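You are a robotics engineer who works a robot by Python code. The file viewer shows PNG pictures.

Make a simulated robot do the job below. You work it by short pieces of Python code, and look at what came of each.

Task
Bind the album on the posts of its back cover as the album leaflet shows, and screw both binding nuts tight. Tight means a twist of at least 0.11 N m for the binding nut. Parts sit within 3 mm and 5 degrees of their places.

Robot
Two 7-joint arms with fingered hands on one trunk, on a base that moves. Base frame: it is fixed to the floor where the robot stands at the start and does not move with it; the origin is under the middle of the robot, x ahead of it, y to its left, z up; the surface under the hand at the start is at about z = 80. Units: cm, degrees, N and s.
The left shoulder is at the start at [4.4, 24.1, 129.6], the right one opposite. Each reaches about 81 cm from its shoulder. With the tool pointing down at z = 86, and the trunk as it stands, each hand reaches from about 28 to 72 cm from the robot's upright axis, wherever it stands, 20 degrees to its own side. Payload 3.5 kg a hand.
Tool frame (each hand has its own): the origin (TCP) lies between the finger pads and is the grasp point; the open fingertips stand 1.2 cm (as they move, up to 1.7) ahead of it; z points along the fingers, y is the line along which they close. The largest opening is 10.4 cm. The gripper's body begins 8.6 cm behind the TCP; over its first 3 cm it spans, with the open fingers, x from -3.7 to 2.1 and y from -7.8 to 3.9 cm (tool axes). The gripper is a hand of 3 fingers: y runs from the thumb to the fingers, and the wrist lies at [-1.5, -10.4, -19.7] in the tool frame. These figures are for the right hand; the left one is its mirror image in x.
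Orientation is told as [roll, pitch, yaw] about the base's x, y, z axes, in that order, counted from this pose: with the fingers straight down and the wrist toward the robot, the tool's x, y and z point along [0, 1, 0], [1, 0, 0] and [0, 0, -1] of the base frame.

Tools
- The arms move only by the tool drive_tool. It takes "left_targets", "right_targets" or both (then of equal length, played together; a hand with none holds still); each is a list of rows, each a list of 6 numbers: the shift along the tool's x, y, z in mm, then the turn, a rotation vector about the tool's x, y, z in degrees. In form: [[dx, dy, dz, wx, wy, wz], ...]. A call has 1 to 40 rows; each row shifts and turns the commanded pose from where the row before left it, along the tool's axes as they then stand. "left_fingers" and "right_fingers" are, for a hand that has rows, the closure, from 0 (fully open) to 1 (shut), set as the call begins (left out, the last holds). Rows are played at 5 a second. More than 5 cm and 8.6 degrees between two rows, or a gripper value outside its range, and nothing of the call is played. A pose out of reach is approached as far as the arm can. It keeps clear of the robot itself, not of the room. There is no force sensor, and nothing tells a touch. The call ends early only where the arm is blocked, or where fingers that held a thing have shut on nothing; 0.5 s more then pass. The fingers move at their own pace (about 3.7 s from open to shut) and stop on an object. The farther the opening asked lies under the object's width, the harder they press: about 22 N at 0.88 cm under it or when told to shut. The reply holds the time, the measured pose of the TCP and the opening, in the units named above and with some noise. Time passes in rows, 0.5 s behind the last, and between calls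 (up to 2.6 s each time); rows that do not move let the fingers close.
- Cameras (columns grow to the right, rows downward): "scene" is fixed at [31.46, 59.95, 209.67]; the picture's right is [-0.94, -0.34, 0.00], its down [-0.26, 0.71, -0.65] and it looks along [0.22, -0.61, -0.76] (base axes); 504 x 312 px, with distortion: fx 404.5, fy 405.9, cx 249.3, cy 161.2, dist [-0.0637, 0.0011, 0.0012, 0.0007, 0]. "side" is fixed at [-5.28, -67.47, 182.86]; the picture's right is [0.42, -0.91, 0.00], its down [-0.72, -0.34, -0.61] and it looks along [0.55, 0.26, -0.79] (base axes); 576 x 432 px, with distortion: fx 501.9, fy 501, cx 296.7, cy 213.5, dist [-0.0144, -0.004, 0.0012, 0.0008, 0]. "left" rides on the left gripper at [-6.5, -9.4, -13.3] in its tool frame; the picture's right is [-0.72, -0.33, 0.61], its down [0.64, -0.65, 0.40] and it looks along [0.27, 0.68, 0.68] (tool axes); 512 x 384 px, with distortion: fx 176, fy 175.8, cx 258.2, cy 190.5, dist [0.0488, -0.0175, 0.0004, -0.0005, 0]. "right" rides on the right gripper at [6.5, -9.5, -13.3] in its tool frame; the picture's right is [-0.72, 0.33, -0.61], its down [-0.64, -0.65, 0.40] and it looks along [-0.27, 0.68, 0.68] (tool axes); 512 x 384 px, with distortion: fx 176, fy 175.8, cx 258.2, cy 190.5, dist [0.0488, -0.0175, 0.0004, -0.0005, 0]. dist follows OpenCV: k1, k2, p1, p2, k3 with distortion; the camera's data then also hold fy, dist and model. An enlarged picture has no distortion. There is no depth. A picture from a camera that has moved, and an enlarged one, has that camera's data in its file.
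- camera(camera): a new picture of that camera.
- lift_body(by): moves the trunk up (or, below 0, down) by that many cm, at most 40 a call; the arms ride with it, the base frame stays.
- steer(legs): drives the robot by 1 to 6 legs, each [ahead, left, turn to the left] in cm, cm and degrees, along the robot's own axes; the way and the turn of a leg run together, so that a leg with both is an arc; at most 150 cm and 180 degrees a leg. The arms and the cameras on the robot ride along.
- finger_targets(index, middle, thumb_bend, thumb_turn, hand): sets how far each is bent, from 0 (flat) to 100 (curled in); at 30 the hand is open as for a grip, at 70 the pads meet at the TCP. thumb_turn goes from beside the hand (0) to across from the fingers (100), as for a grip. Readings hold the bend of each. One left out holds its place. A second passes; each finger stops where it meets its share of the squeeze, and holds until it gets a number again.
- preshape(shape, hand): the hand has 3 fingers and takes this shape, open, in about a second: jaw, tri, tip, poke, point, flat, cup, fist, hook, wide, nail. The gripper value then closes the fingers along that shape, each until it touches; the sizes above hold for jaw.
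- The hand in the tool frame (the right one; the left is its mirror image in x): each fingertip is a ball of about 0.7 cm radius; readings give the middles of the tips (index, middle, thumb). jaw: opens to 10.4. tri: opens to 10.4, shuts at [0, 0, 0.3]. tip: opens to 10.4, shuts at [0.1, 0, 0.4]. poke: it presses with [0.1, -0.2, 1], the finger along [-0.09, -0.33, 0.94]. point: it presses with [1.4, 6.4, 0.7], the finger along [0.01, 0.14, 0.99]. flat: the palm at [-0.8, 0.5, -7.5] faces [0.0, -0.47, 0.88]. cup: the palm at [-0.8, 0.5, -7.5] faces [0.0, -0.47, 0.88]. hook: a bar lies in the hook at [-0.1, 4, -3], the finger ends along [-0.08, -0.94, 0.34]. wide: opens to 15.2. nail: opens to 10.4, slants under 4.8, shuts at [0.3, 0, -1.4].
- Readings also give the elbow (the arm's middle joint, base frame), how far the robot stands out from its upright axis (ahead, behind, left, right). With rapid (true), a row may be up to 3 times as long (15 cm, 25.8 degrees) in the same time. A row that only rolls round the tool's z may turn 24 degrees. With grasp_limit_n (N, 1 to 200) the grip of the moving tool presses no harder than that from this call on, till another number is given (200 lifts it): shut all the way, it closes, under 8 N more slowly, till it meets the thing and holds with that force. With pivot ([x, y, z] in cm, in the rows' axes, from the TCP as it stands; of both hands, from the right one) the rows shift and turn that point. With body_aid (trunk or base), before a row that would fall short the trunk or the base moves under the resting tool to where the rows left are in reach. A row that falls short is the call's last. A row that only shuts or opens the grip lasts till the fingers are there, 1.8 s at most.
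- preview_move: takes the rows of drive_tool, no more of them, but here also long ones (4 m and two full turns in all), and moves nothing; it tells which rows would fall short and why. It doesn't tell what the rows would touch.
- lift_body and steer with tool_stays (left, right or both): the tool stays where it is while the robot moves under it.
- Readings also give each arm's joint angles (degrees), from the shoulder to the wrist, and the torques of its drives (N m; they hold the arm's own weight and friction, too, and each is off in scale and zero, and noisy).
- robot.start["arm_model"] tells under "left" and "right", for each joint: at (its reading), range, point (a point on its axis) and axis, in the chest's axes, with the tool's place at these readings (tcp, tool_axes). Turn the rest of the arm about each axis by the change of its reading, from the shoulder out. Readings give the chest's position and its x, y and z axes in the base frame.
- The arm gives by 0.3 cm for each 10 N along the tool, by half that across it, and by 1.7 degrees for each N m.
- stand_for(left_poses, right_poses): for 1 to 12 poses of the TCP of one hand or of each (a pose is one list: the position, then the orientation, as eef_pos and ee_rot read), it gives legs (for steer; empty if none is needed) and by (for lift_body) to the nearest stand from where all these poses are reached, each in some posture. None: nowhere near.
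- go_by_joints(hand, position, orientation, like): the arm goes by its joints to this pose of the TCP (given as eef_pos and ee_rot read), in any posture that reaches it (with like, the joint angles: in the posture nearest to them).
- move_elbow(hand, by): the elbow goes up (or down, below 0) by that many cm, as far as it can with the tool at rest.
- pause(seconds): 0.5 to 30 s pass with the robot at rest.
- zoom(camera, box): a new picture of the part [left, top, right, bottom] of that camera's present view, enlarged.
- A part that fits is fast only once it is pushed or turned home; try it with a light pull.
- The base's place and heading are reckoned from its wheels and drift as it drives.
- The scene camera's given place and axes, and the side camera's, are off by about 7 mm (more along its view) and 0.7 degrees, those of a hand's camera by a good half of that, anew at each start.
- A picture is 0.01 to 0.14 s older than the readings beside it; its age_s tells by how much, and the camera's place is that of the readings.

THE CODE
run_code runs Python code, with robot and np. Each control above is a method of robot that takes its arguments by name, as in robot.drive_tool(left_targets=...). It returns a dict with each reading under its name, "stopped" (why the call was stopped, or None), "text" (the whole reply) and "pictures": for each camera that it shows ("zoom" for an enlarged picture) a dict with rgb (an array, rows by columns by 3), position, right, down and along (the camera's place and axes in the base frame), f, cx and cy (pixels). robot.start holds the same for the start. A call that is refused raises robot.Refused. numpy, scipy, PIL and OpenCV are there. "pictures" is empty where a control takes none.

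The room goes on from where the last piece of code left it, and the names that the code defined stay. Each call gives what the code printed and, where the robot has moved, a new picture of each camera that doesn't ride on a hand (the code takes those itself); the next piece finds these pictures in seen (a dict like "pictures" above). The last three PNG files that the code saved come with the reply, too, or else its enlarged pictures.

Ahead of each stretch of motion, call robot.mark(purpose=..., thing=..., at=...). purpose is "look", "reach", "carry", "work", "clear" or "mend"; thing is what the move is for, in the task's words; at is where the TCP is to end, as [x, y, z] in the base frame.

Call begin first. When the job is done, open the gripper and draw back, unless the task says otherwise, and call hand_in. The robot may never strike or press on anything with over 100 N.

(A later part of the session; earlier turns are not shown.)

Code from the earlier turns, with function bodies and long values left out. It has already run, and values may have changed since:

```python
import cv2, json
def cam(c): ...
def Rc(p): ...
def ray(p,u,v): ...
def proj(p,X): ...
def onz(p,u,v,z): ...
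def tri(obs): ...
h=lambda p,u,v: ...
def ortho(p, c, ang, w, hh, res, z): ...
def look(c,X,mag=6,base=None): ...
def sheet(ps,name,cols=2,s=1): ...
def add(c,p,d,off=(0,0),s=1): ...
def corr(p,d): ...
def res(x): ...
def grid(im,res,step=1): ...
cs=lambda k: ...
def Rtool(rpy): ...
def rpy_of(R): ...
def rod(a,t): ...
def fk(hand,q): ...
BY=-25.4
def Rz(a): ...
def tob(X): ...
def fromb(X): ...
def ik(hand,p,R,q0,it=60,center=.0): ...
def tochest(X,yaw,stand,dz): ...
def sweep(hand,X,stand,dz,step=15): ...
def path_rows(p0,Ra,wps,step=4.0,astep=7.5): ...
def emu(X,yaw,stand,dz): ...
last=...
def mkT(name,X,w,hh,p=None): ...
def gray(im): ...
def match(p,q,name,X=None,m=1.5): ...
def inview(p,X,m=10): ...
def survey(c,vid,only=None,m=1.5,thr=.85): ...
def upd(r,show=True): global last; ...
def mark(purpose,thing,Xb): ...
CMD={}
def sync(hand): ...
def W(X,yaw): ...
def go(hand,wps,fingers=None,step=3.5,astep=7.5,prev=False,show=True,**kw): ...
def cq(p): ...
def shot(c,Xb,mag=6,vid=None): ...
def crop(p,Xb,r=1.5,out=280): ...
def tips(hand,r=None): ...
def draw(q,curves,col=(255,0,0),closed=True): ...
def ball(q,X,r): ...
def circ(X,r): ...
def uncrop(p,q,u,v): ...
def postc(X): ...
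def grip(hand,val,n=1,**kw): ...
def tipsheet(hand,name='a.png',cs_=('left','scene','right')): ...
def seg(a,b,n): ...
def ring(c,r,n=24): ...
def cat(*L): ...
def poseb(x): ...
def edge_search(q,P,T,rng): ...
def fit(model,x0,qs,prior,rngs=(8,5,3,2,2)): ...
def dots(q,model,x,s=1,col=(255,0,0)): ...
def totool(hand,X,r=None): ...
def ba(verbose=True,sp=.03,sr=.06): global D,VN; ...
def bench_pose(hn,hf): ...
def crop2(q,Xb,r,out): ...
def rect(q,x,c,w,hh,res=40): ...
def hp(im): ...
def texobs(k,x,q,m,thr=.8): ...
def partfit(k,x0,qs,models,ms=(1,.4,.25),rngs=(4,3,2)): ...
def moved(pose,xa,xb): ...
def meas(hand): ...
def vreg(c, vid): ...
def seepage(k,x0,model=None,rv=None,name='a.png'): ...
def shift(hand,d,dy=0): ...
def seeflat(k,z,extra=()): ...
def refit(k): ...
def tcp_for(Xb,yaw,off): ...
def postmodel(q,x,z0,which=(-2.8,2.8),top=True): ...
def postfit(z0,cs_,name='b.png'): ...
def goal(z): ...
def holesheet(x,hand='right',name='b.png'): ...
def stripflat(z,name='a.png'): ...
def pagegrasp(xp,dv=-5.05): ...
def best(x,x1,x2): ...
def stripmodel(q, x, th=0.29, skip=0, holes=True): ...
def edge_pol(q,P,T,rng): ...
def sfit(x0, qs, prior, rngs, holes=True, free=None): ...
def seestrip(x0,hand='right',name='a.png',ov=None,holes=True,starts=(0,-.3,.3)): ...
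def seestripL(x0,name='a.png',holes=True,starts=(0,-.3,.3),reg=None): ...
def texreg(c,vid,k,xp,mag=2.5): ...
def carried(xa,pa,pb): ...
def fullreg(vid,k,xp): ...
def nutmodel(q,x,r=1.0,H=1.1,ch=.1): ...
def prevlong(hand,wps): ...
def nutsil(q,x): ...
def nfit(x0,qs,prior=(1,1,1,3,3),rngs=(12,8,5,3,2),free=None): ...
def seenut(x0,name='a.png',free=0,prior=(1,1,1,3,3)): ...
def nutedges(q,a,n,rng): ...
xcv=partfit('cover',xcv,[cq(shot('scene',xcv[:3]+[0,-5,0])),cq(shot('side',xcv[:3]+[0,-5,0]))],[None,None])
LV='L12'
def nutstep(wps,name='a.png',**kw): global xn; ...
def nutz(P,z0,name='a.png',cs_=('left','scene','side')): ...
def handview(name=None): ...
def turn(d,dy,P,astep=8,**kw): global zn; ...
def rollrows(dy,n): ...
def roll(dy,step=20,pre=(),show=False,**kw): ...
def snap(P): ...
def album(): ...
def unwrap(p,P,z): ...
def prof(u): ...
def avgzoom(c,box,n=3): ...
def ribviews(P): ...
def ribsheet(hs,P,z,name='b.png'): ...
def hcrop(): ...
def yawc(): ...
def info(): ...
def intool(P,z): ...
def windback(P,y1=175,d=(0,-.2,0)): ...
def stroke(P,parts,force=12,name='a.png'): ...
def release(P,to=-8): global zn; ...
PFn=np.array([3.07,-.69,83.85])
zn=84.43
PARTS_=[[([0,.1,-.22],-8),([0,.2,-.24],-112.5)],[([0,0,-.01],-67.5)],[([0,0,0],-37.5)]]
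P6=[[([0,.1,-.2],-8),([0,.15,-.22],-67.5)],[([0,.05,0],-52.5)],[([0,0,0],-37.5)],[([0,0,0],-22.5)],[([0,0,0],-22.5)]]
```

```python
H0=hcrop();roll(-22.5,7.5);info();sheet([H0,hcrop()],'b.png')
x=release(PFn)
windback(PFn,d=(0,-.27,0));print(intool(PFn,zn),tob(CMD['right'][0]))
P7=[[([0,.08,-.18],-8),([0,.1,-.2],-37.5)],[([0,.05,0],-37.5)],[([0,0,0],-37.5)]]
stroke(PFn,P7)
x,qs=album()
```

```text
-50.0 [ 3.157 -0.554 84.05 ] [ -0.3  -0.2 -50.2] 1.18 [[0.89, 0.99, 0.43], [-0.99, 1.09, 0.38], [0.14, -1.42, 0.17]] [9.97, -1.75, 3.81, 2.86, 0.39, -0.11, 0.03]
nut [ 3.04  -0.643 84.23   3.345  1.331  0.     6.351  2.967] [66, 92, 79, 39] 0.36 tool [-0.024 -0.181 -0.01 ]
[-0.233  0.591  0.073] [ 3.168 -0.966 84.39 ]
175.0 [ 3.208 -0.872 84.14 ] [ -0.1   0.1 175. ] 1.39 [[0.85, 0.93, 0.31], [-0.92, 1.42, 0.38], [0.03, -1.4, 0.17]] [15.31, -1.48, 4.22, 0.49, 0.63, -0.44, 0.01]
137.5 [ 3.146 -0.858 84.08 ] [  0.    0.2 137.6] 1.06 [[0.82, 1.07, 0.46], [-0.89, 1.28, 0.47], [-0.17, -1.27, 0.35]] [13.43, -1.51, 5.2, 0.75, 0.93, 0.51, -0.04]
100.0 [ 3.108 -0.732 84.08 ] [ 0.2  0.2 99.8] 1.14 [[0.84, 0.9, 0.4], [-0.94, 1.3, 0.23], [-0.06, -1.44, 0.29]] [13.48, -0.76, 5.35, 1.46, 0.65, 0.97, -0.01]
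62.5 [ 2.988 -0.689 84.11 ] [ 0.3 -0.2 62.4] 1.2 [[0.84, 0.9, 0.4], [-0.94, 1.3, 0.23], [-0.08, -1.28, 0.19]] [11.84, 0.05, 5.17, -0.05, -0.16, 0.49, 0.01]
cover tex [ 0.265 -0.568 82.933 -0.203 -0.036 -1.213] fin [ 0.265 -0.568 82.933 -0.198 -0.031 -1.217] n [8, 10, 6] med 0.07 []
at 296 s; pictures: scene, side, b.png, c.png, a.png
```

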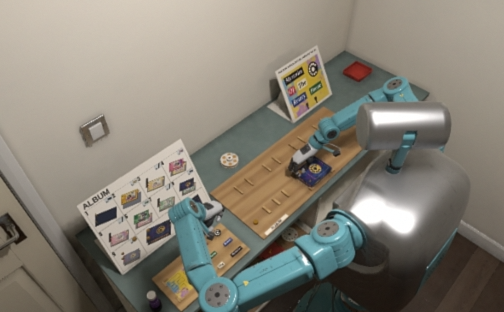

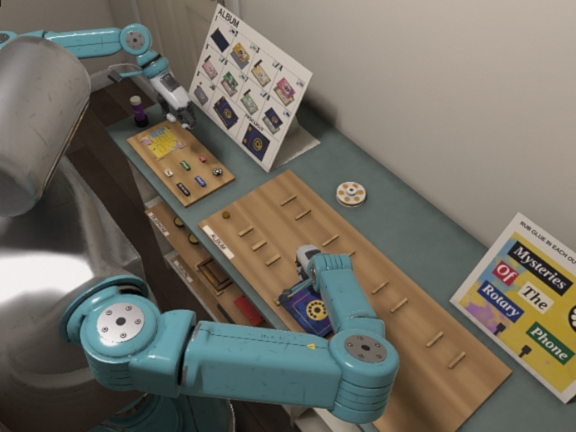

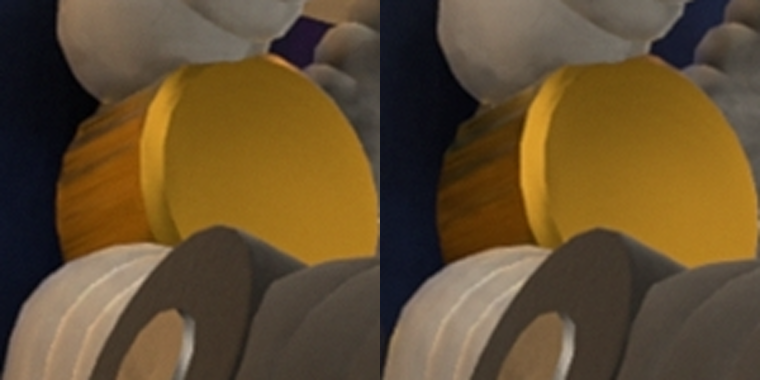

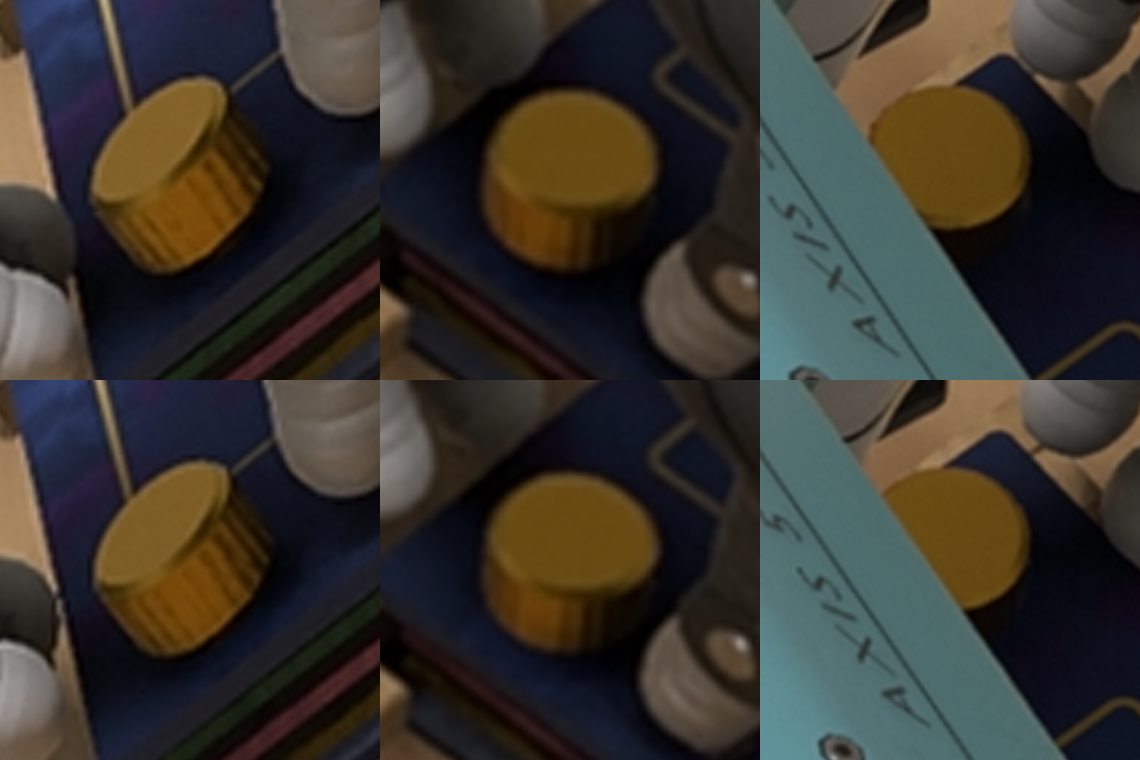

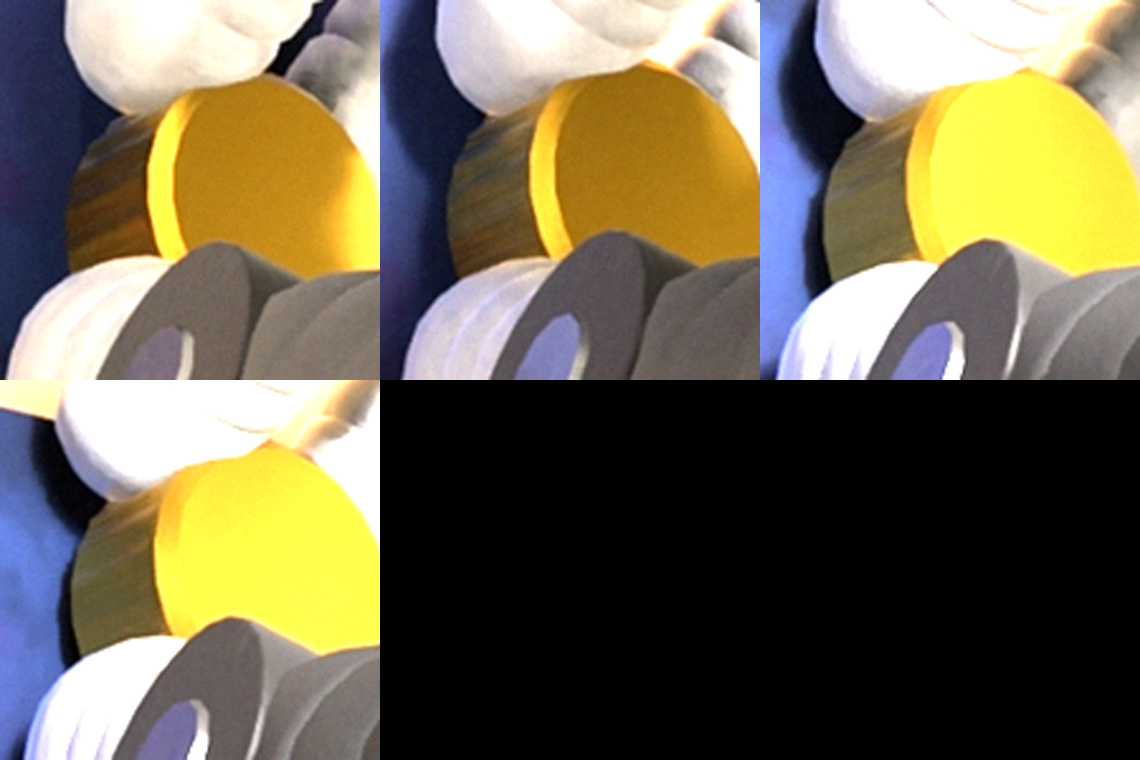

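```python
def steps(angs,d=(0,0,0),name='a.png',**kw):
    HC=[hcrop()];LC=[np.clip(crop(snap(PCUR)[0],np.r_[PCUR[:2],83.7],1.4,380)['rgb']*1.6,0,255)]
    for i,a in enumerate(angs):
        go('right',[(*shift('right',d if i==0 else (0,0,0),a),1)],astep=7.6,show=False,**kw);info();HC.append(hcrop())
        LC.append(np.clip(crop(shot('left',np.r_[PCUR[:2],83.7],6,LV),np.r_[PCUR[:2],83.7],1.4,380)['rgb']*1.6,0,255))
    sheet(HC,name,3);sheet(LC,'b.png',3)
PCUR=PFn
steps([-37.5,-7.5,-22.5,-7.5],d=(.03,.05,0))
```

```text
25.0 [ 2.99  -0.622 84.15 ] [ 0.3 -0.2 24.6] 1.2 [[0.84, 0.9, 0.4], [-0.94, 1.4, 0.32], [-0.08, -1.28, 0.19]] [11.99, 1.9, 5.94, 0.98, -0.93, 0.16, 0.04]
17.5 [ 3.017 -0.609 84.13 ] [ 0.3  0.  17.3] 1.2 [[1.02, 0.95, 0.37], [-0.94, 1.4, 0.32], [-0.08, -1.28, 0.19]] [12.04, 3.73, 6.08, 0.25, -1.12, -0.42, -0.03]
-5.0 [ 3.096 -0.472 84.09 ] [ 0.5 -0.3 -5.1] 1.21 [[0.94, 0.77, 0.35], [-0.84, 1.42, 0.45], [-0.08, -1.28, 0.19]] [10.86, 3.13, 4.09, 1.02, -0.55, -0.97, -0.06]
-12.5 [ 3.137 -0.419 84.25 ] [  0.3   0.1 -12.7] 1.13 [[0.8, 0.81, 0.21], [-0.99, 1.34, 0.36], [0.11, -1.17, 0.21]] [11.18, 3.32, 4.4, 0.9, -0.59, -1.05, -0.05]
at 300 s; pictures: scene, side, a.png, b.png
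```

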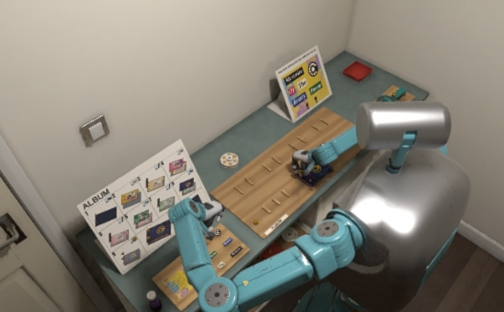

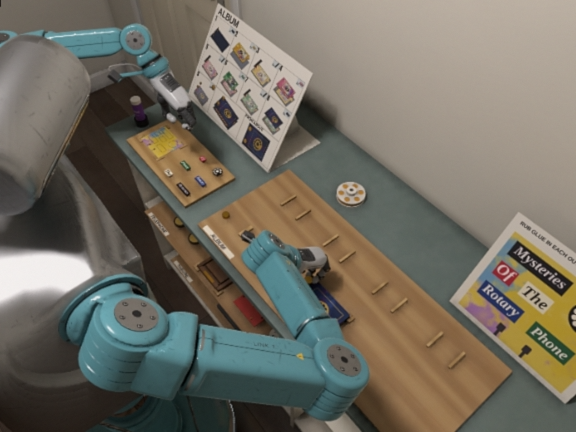

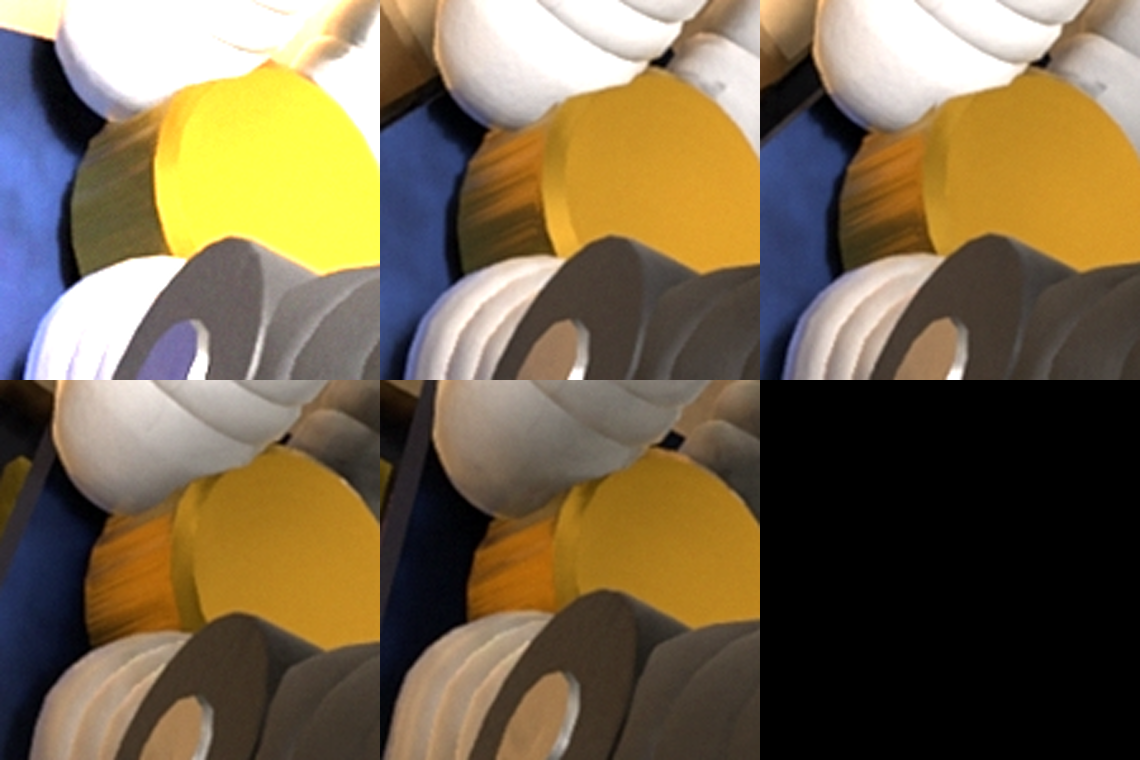

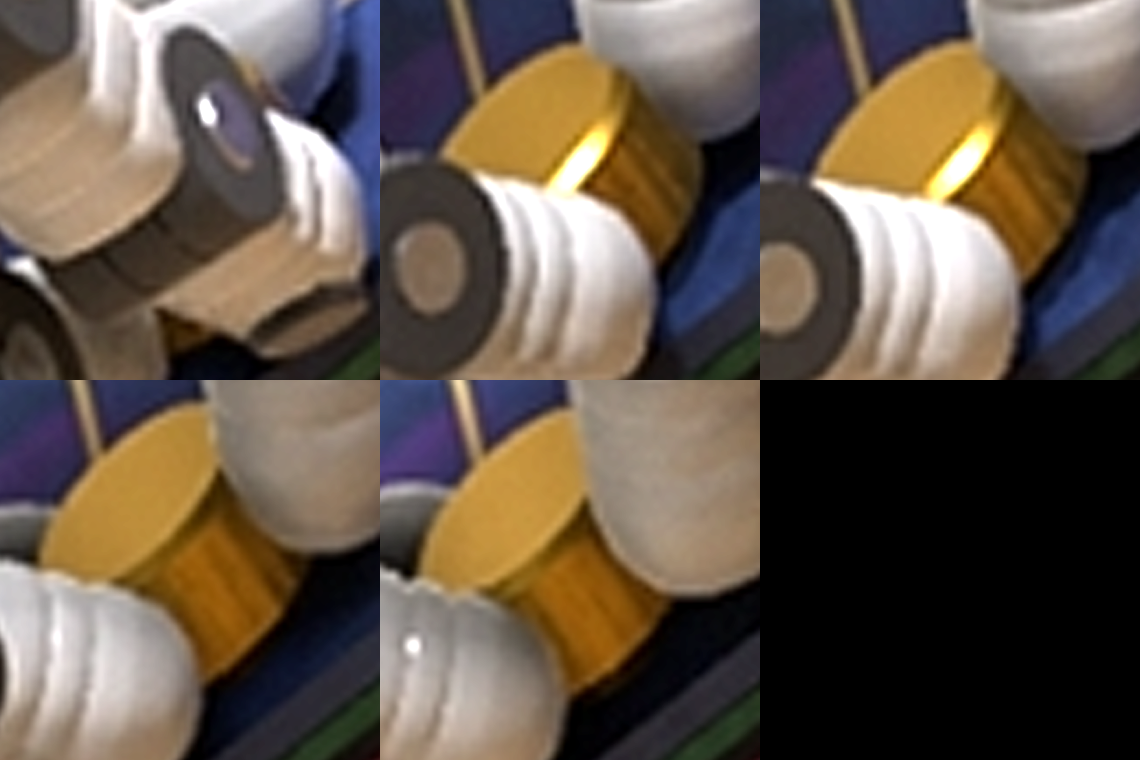

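```python
def Jac(q,r=None):
    r=r or last;pp,RR,ps,ax=fk('right',q);C=np.array(r['chest axes']).T;B=Rz(-BY)@C
    return np.r_[B@np.cross(ax,pp-ps).T/100,B@ax.T]
def wrench(dt,q):
    J=Jac(q);sg=np.array([.4,.4,.25,.25,.08,.08,.03]);pr=np.array([20,20,20,.1,.1,1])
    A=np.r_[J.T/sg[:,None],np.diag(1/pr)];w=np.linalg.lstsq(A,np.r_[np.array(dt)/sg,np.zeros(6)],rcond=None)[0]
    return w,np.sqrt(np.diag(np.linalg.inv(A.T@A)))
base=np.mean([[10.57,0.27,4.7,3.17,-0.3,0.15,0.07],[11.1,-0.56,4.59,2.75,-0.14,0.29,0.05],[10.0,1.07,4.24,2.41,-0.34,0.14,0.08],[9.99,0.17,4.28,2.18,-0.25,0.19,0.11]],0)
print(last['right_joint angles'])
print(wrench(np.array([10.86,3.13,4.09,1.02,-0.55,-0.97,-0.06])-base,np.array(last['right_joint angles'])+[1,2,0,1,0,6,-7]))
x,qs=album();xn=seenut(np.r_[PFn[:2],84.2,0,0,0])
sheet([crop2(q,xcv[:3]+[0,-3,-.5],8,500) for q in qs],'b.png')
```

```text
[62.7, 39.2, -89.4, 116.3, 20.2, -84.9, 94.7]
(array([ 0.487, -5.215,  0.083, -0.004, -0.022, -0.041]), array([0.684, 0.542, 0.829, 0.093, 0.091, 0.065]))
cover tex [ 0.235 -0.687 83.078  0.367 -0.133 -1.082] fin [ 0.252 -0.687 83.092  0.403 -0.044 -1.138] n [6, 4, 2] med 0.2 []
nut [ 3.085 -0.79  84.356  3.873 -1.123  0.     5.982 -0.843] [39, 29, 46, 42] 0.4 tool [-0.373  0.031 -0.108]
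at 300 s; pictures: a.png, b.png
```

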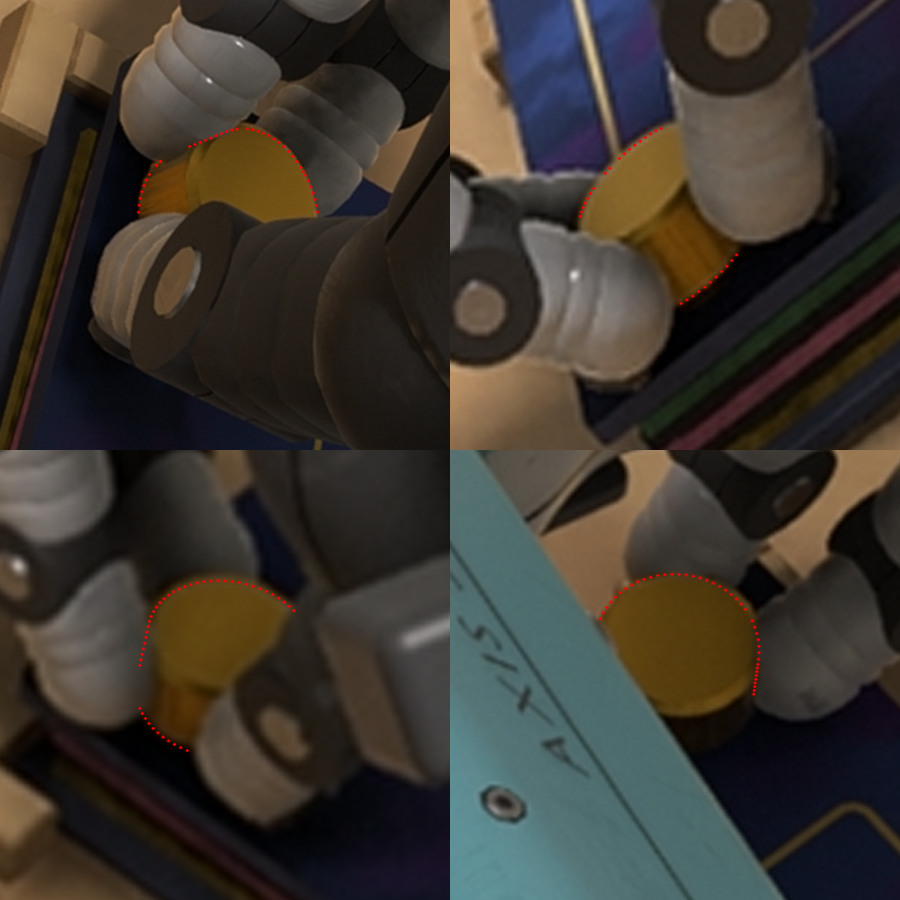

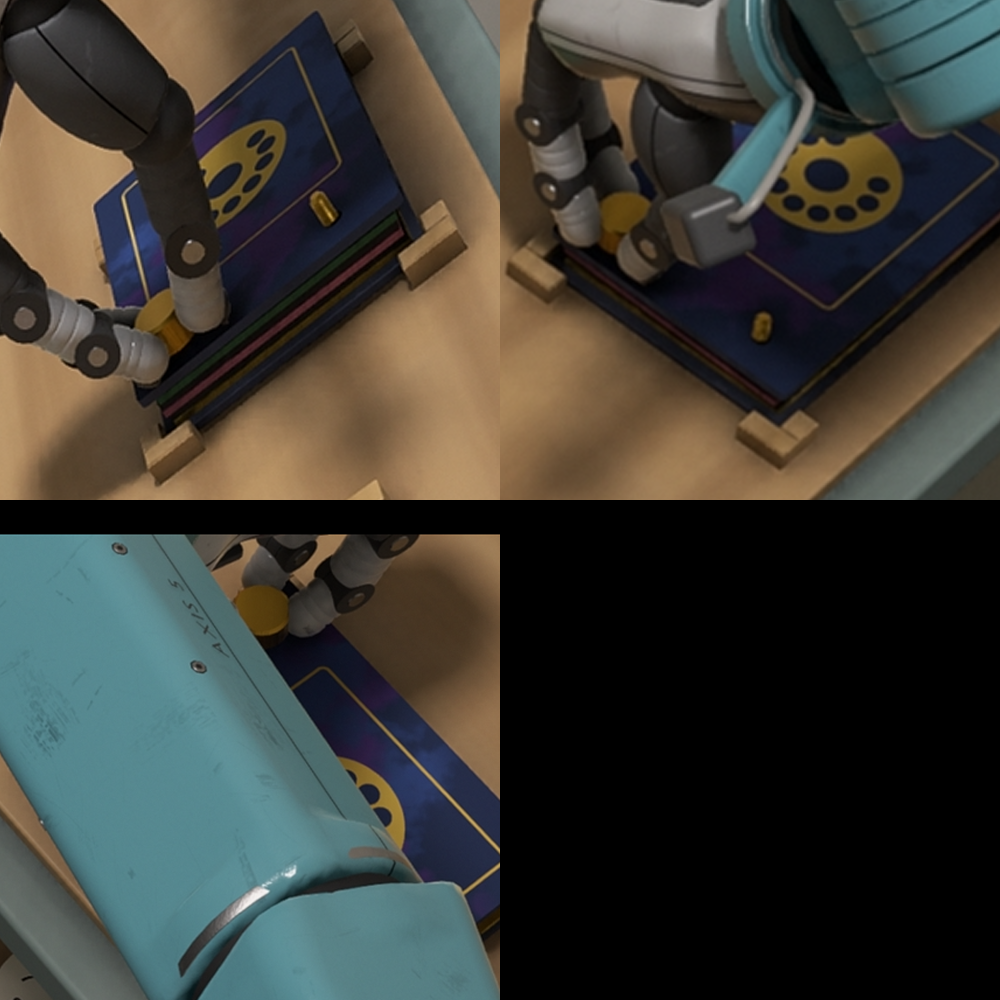

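```python
import inspect
S=snap(PCUR)
sheet([crop(p,np.r_[PCUR[:2],83.7],3.5,380) for p in S]+[hcrop()],'a.png',2)
```

```text
at 300 s; pictures: a.png
```

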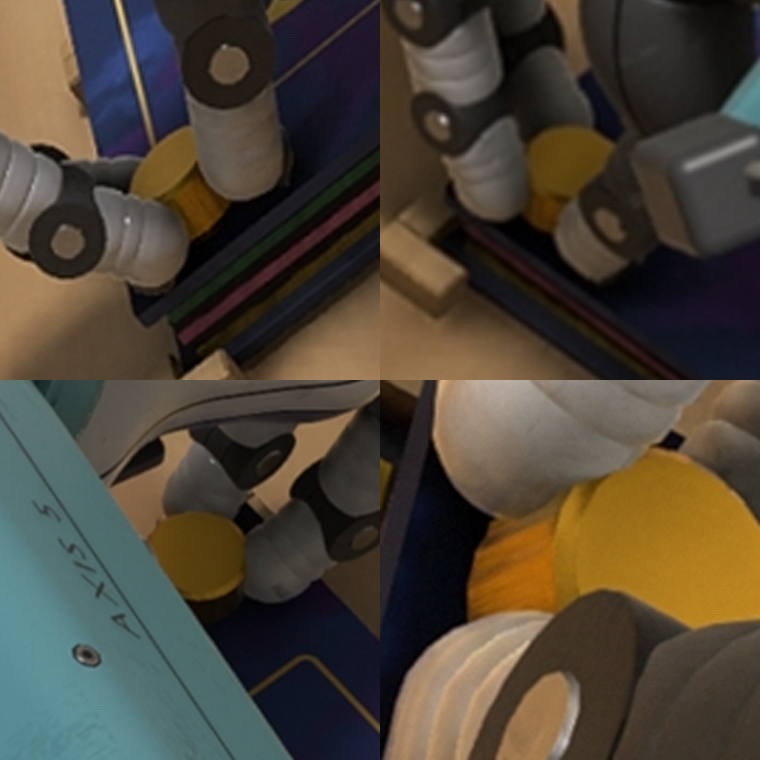

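```python
mark('work','binding nut',[3.0,-0.78,84.15])
upd(robot.drive_tool(right_targets=[[0]*6],right_fingers=.68),False);info()
tq_open0=last['right_joint torques']
go('right',[([3.0,-0.85,84.19],45,1)],astep=8.4,show=False);info()
xs=seenut(np.r_[PFn[:2],84.2,0,0,0],'a.png')
print(album()[0])
```

```text
-12.5 [ 3.087 -0.664 84.1  ] [  0.    0.2 -12.5] 3.4 [[0.89, 2.39, 0.35], [-0.79, 2.3, 0.33], [-0.07, -2.47, 0.3]] [11.29, 0.33, 4.74, 2.62, -0.49, 0.06, 0.01]
45.0 [ 2.844 -0.735 84.03 ] [-0.1 -0.1 44.9] 3.36 [[0.89, 2.39, 0.35], [-0.79, 2.3, 0.33], [0.05, -2.5, 0.33]] [11.57, 0.1, 4.74, 1.51, 0.05, 0.55, -0.01]
nut [ 3.198 -0.801 83.997 -1.375 -0.948  0.     3.47  -4.291] [50, 43, 71, 0] 0.44 tool [-0.296  0.204  0.034]
cover tex [ 0.261 -0.679 82.843 -0.22   0.674 -1.376] fin [ 0.278 -0.676 82.875 -0.407  0.401 -1.16 ] n [6, 7, 1] med 0.21 []
[ 0.278 -0.676 82.875 -0.407  0.401 -1.16 ]
at 304 s; pictures: scene, side, a.png
```

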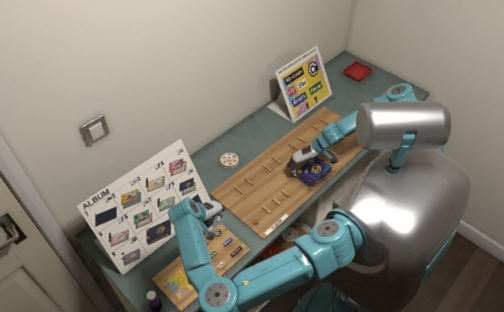

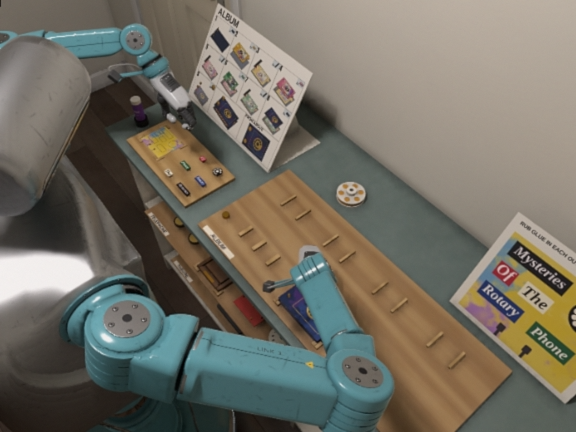

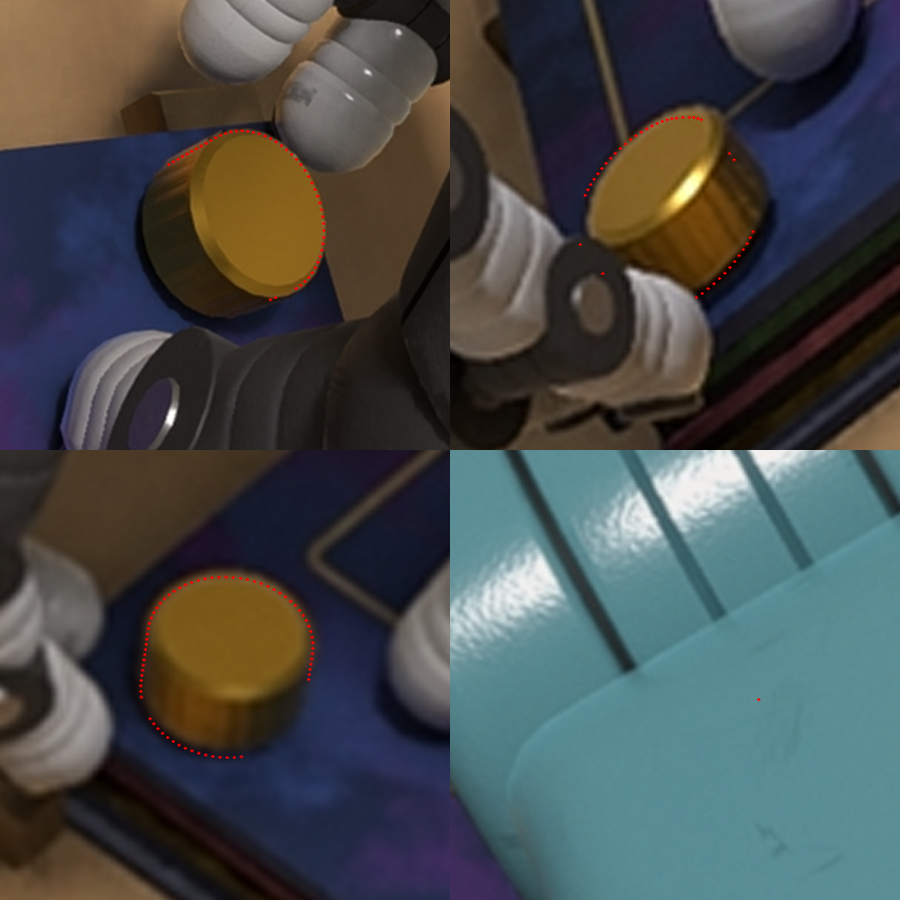

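```python
z=nutz(PFn,84.2,'a.png',('left','scene'))
qs=[cq(shot(c,np.r_[PFn[:2],84.2],6,LV if c=='left' else None)) for c in ('left','scene')]
x,n,e,E=nfit(np.r_[PFn[:2],84.2,0,0,0],qs,(1,1,1,.05,.05),(5,4,3,2));print(x,n,e,totool('right',fromb(x[:3])))
```

```text
nut z [ 3.07  -0.69  84.037] [52, 65] 0.61 [('left', 84.029), ('scene', 84.214)] | in tool [-0.334  0.315 -0.006] [54]
[ 3.263 -0.887 83.913  0.     0.     0.     0.     0.   ] [42, 72] 0.3057313866116811 [-0.403  0.189  0.118]
at 304 s; pictures: a.png
```

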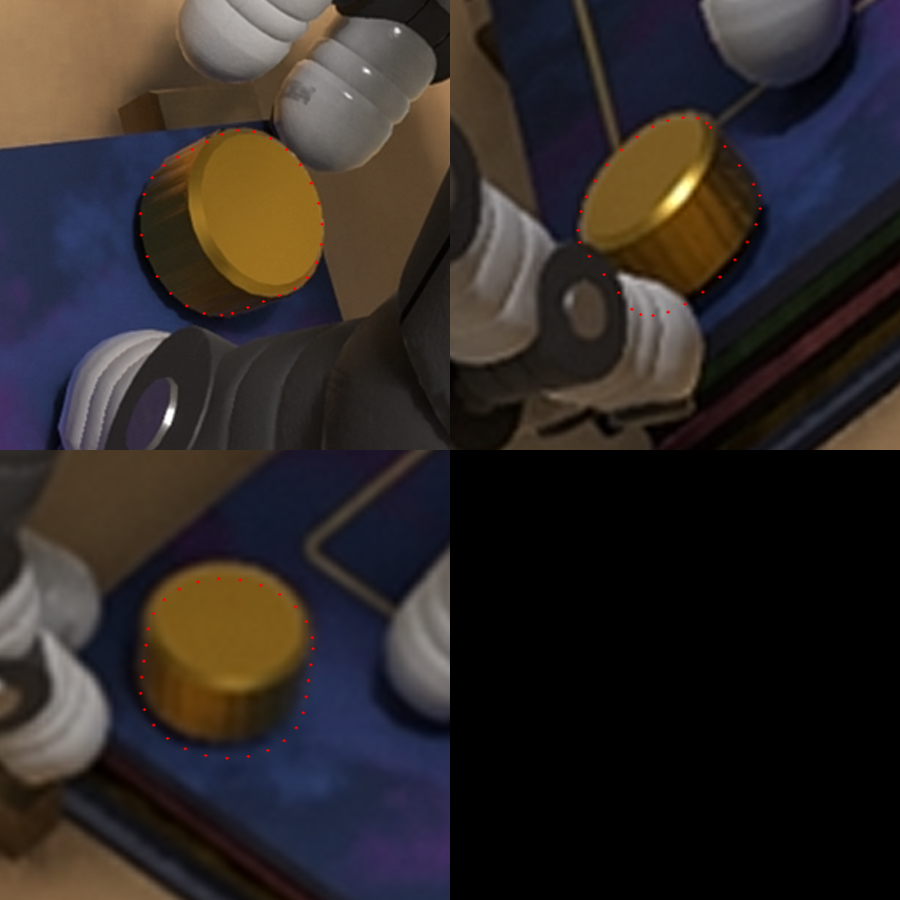

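```python
go('right',[(*shift('right',[.18,-.06,-.04],-3),1)],fingers=1.,grasp_limit_n=200,show=False);info()
if last['right_finger_gap']>1.6: upd(robot.pause(seconds=.5),False);info()
S=snap(PCUR)
sheet([crop(p,np.r_[PCUR[:2],83.7],2.6,420) for p in S[:2]]+[crop(shot('right',np.r_[PCUR[:2],83.7],4),np.r_[PCUR[:2],83.7],2.6,420),hcrop()],'a.png',2)
```

```text
42.0 [ 3.078 -0.669 84.12 ] [-0.1  0.  41.8] 2.49 [[0.87, 1.85, 0.38], [-0.81, 1.72, 0.43], [-0.06, -2.0, 0.3]] [9.96, 0.22, 4.59, 1.88, -0.15, 0.43, 0.04]
42.0 [ 3.11 -0.62 84.16] [-0.1  0.  41.8] 1.35 [[0.84, 1.33, 0.39], [-0.82, 1.41, 0.41], [-0.02, -1.68, 0.3]] [10.23, 0.38, 4.14, 1.58, -0.06, 0.38, 0.03]
at 305 s; pictures: scene, side, a.png
```

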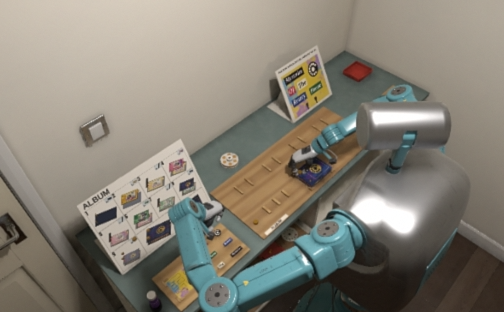

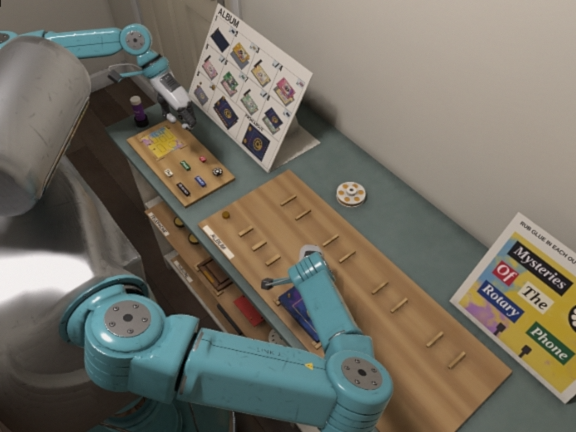

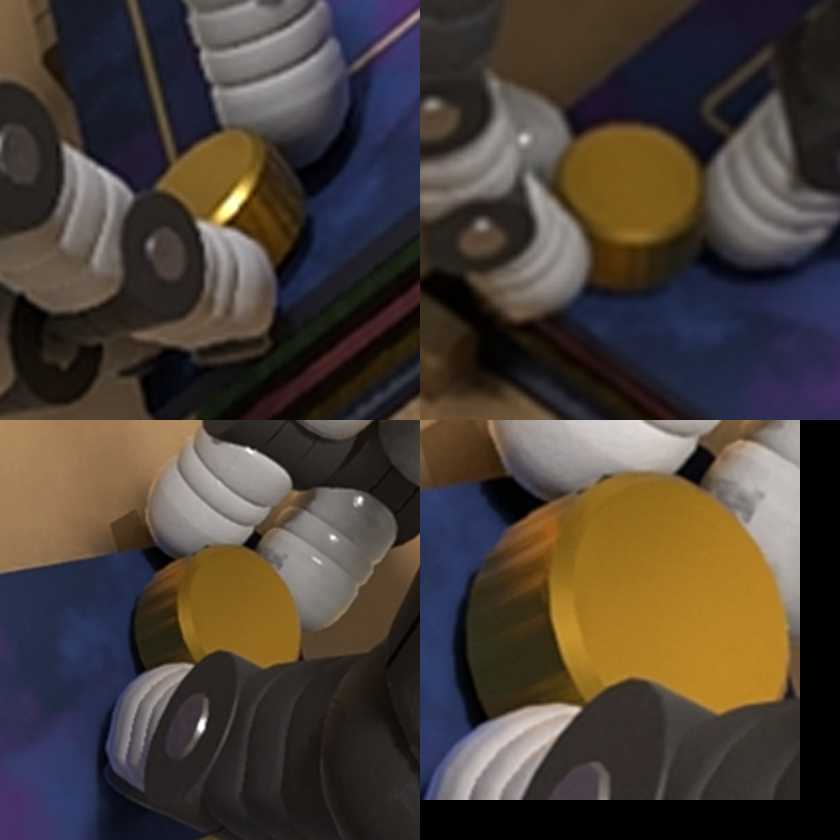

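```python
def steps2(angs,d=(0,0,0),**kw):
    P=np.r_[PCUR[:2],83.6]
    def views():
        return hcrop(),np.clip(crop(shot('left',P,6,LV),P,1.4,380)['rgb']*1.6,0,255),np.clip(crop(shot('scene',P,6),P,1.4,380)['rgb']*2.,0,255)
    V=[views()]
    for i,a in enumerate(angs):
        go('right',[(*shift('right',d if i==0 else (0,0,0),a),1)],astep=7.6,show=False,**kw);info();V.append(views())
    sheet([v[k] for k in range(3) for v in V],'a.png',len(V));return V
upd(robot.camera(camera='right'),False);info()
V=steps2([-7.5,-7.5,-7.5],d=(0,-.05,-.05))
```

```text
Traceback (most recent call last):
  File "code112", line 9, in <module>
    upd(robot.camera(camera='right'),False);info()
                                            ~~~~^^
  File "code99", line 6, in info
    def info(): print(round(yawc(),1),tob(last['right_eef_pos']),(np.array(last['right_ee_rot'])-[0,0,BY]),last['right_finger_gap'],last['right_fingertips'],last['right_joint torques'])
                                          ~~~~^^^^^^^^^^^^^^^^^
KeyError: 'right_eef_pos'
at 305 s; pictures: none, as the robot has not moved
```

```python
V=steps2([-7.5,-7.5,-7.5],d=(0,-.05,-.05))
```

```text
34.5 [ 3.048 -0.816 84.05 ] [ 0.1  0.3 34.4] 1.12 [[0.98, 1.13, 0.27], [-0.91, 1.29, 0.26], [-0.14, -1.19, 0.21]] [10.4, 1.06, 4.58, 0.69, -0.59, 0.19, 0.08]
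27.0 [ 3.036 -0.766 84.06 ] [ 0.2  0.1 27.4] 0.92 [[0.94, 1.05, 0.37], [-1.03, 1.23, 0.29], [-0.2, -1.22, 0.16]] [9.92, 2.0, 4.19, 0.43, -0.58, -0.25, 0.05]
19.5 [ 2.977 -0.783 84.   ] [ 0.3  0.  19.6] 0.94 [[0.97, 1.0, 0.46], [-1.03, 1.23, 0.29], [-0.2, -1.22, 0.16]] [10.76, 2.63, 5.25, 0.57, -0.79, -0.33, 0.01]
at 307 s; pictures: scene, side, a.png
```

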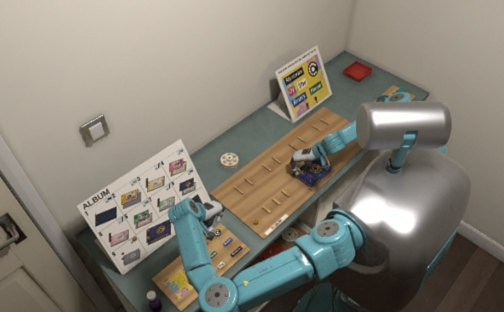

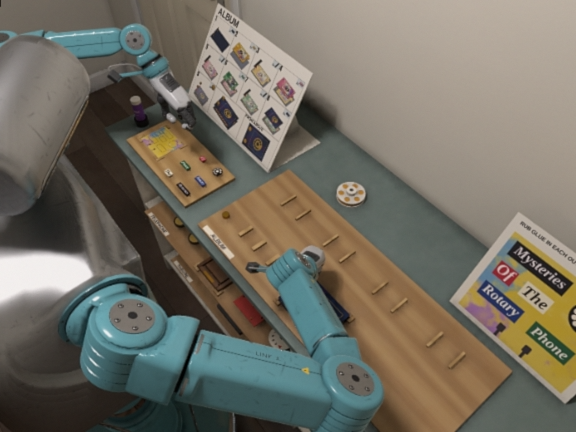

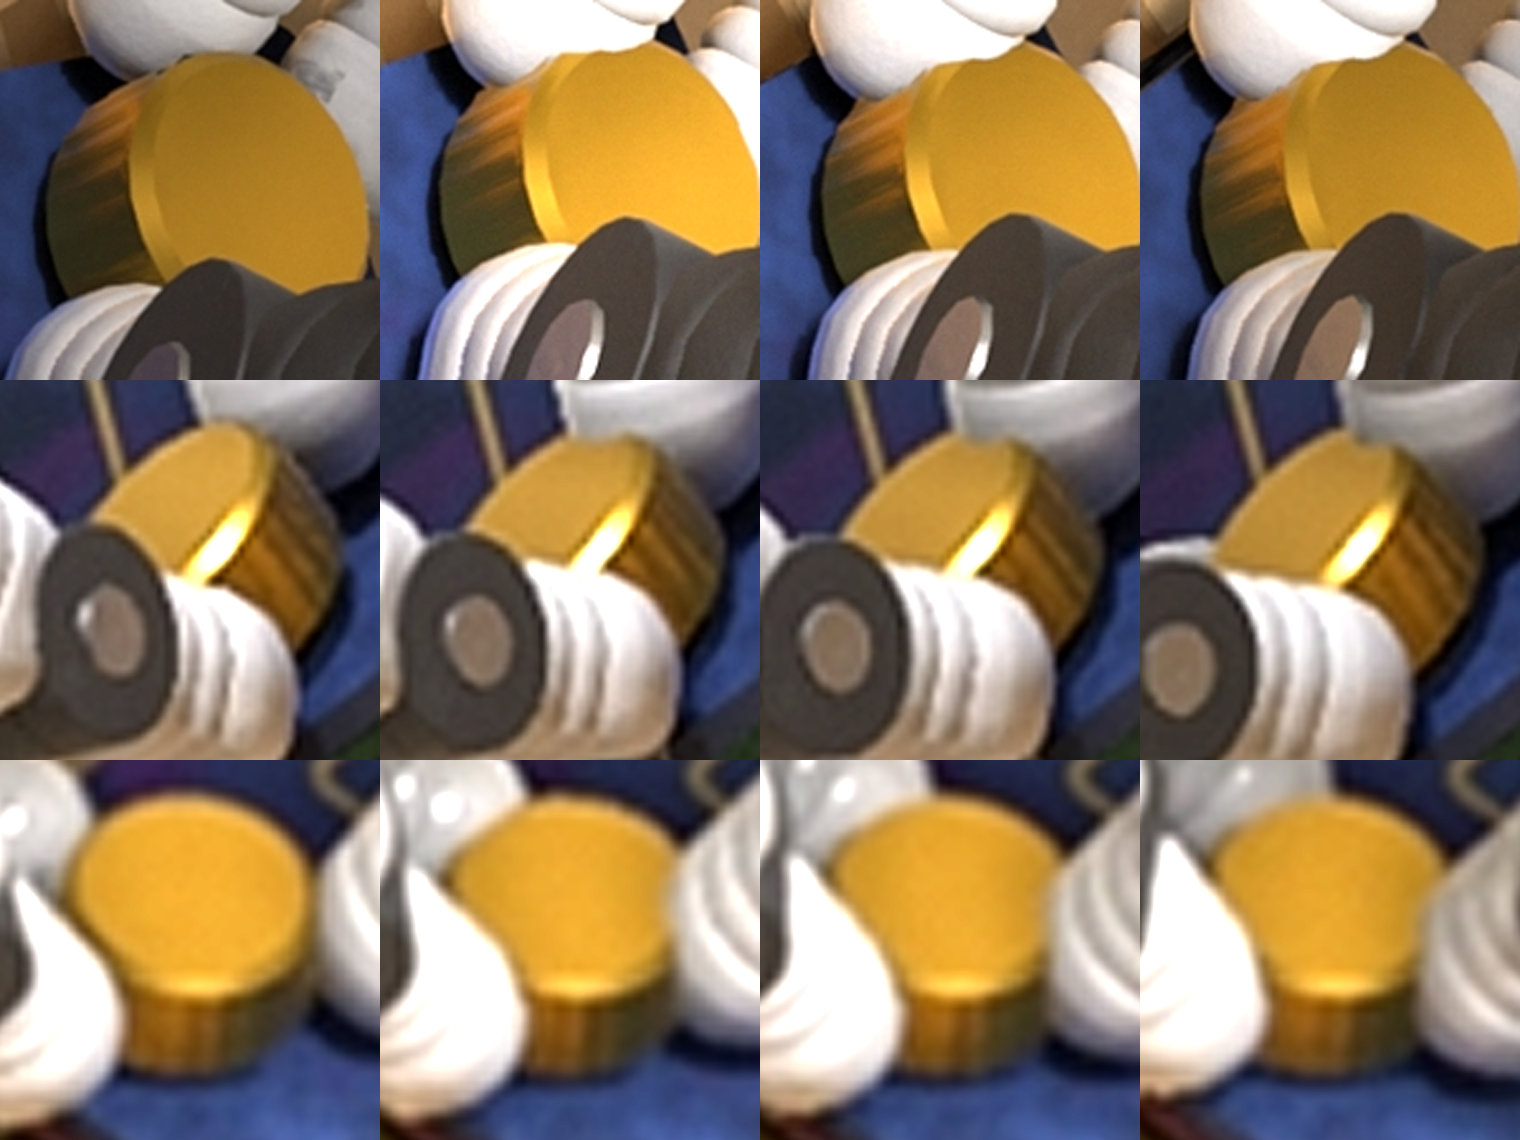

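```python
V=steps2([-7.5,-7.5,-7.5],d=(0,0,0))
```

```text
12.0 [ 3.067 -0.574 84.01 ] [ 0.3  0.  11.9] 0.94 [[0.82, 1.06, 0.36], [-1.03, 1.23, 0.29], [-0.2, -1.22, 0.16]] [10.61, 2.54, 4.63, 0.96, -0.68, -0.32, 0.03]
4.5 [ 3.067 -0.574 84.01 ] [ 0.4 -0.1  4.8] 0.94 [[0.97, 1.06, 0.43], [-1.03, 1.23, 0.29], [-0.08, -1.16, 0.22]] [10.53, 3.26, 4.47, 0.55, -0.59, -0.81, 0.0]
-3.0 [ 3.085 -0.566 84.02 ] [ 0.3  0.1 -2.7] 0.94 [[0.97, 1.06, 0.43], [-1.03, 1.23, 0.29], [-0.08, -1.16, 0.22]] [11.52, 4.15, 4.25, 1.02, -0.6, -0.99, 0.0]
at 308 s; pictures: scene, side, a.png
```

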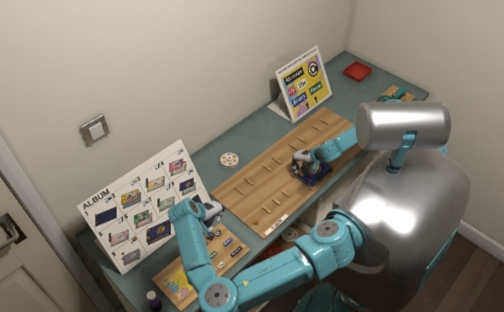

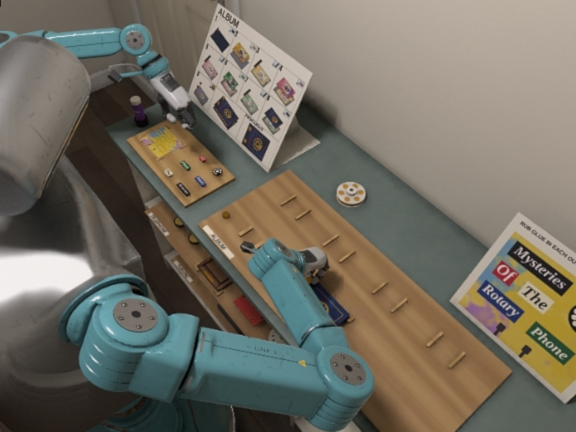

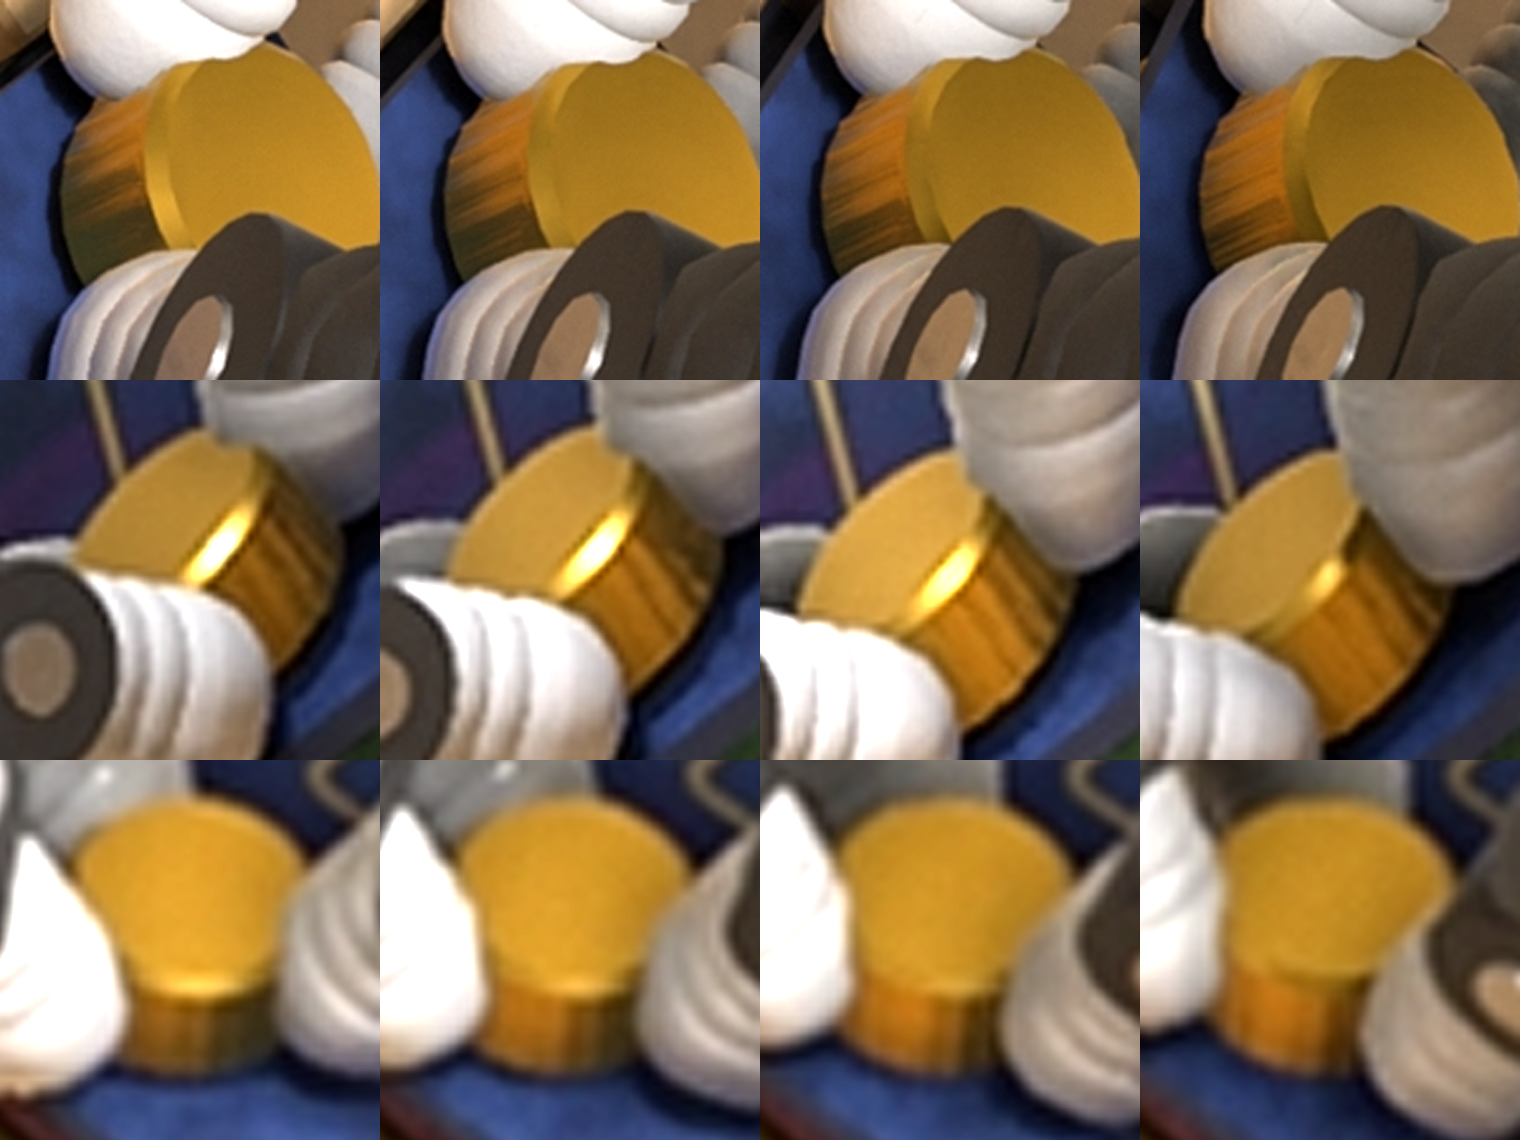

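```python
def hp(im,box,s=3,sg=9):
    x0,y0,x1,y1=box;g=np.log(np.asarray(im)[...,:2].astype(np.float32).sum(2)+20)
    g=cv2.GaussianBlur(g,(0,0),1.8)-cv2.GaussianBlur(g,(0,0),sg)
    o=np.clip(128+g*900,0,255)[y0:y1,x0:x1].astype(np.uint8);o=cv2.resize(o,None,fx=s,fy=s,interpolation=cv2.INTER_CUBIC);return np.dstack([o]*3)
def hpsheet(V):
    sheet([hp(v[0],(40,80,190,280),2.5) for v in V]+[hp(v[2],(110,180,300,330),2,14) for v in V],'b.png',len(V))
hpsheet(V)
```

```text
at 308 s; pictures: b.png
```

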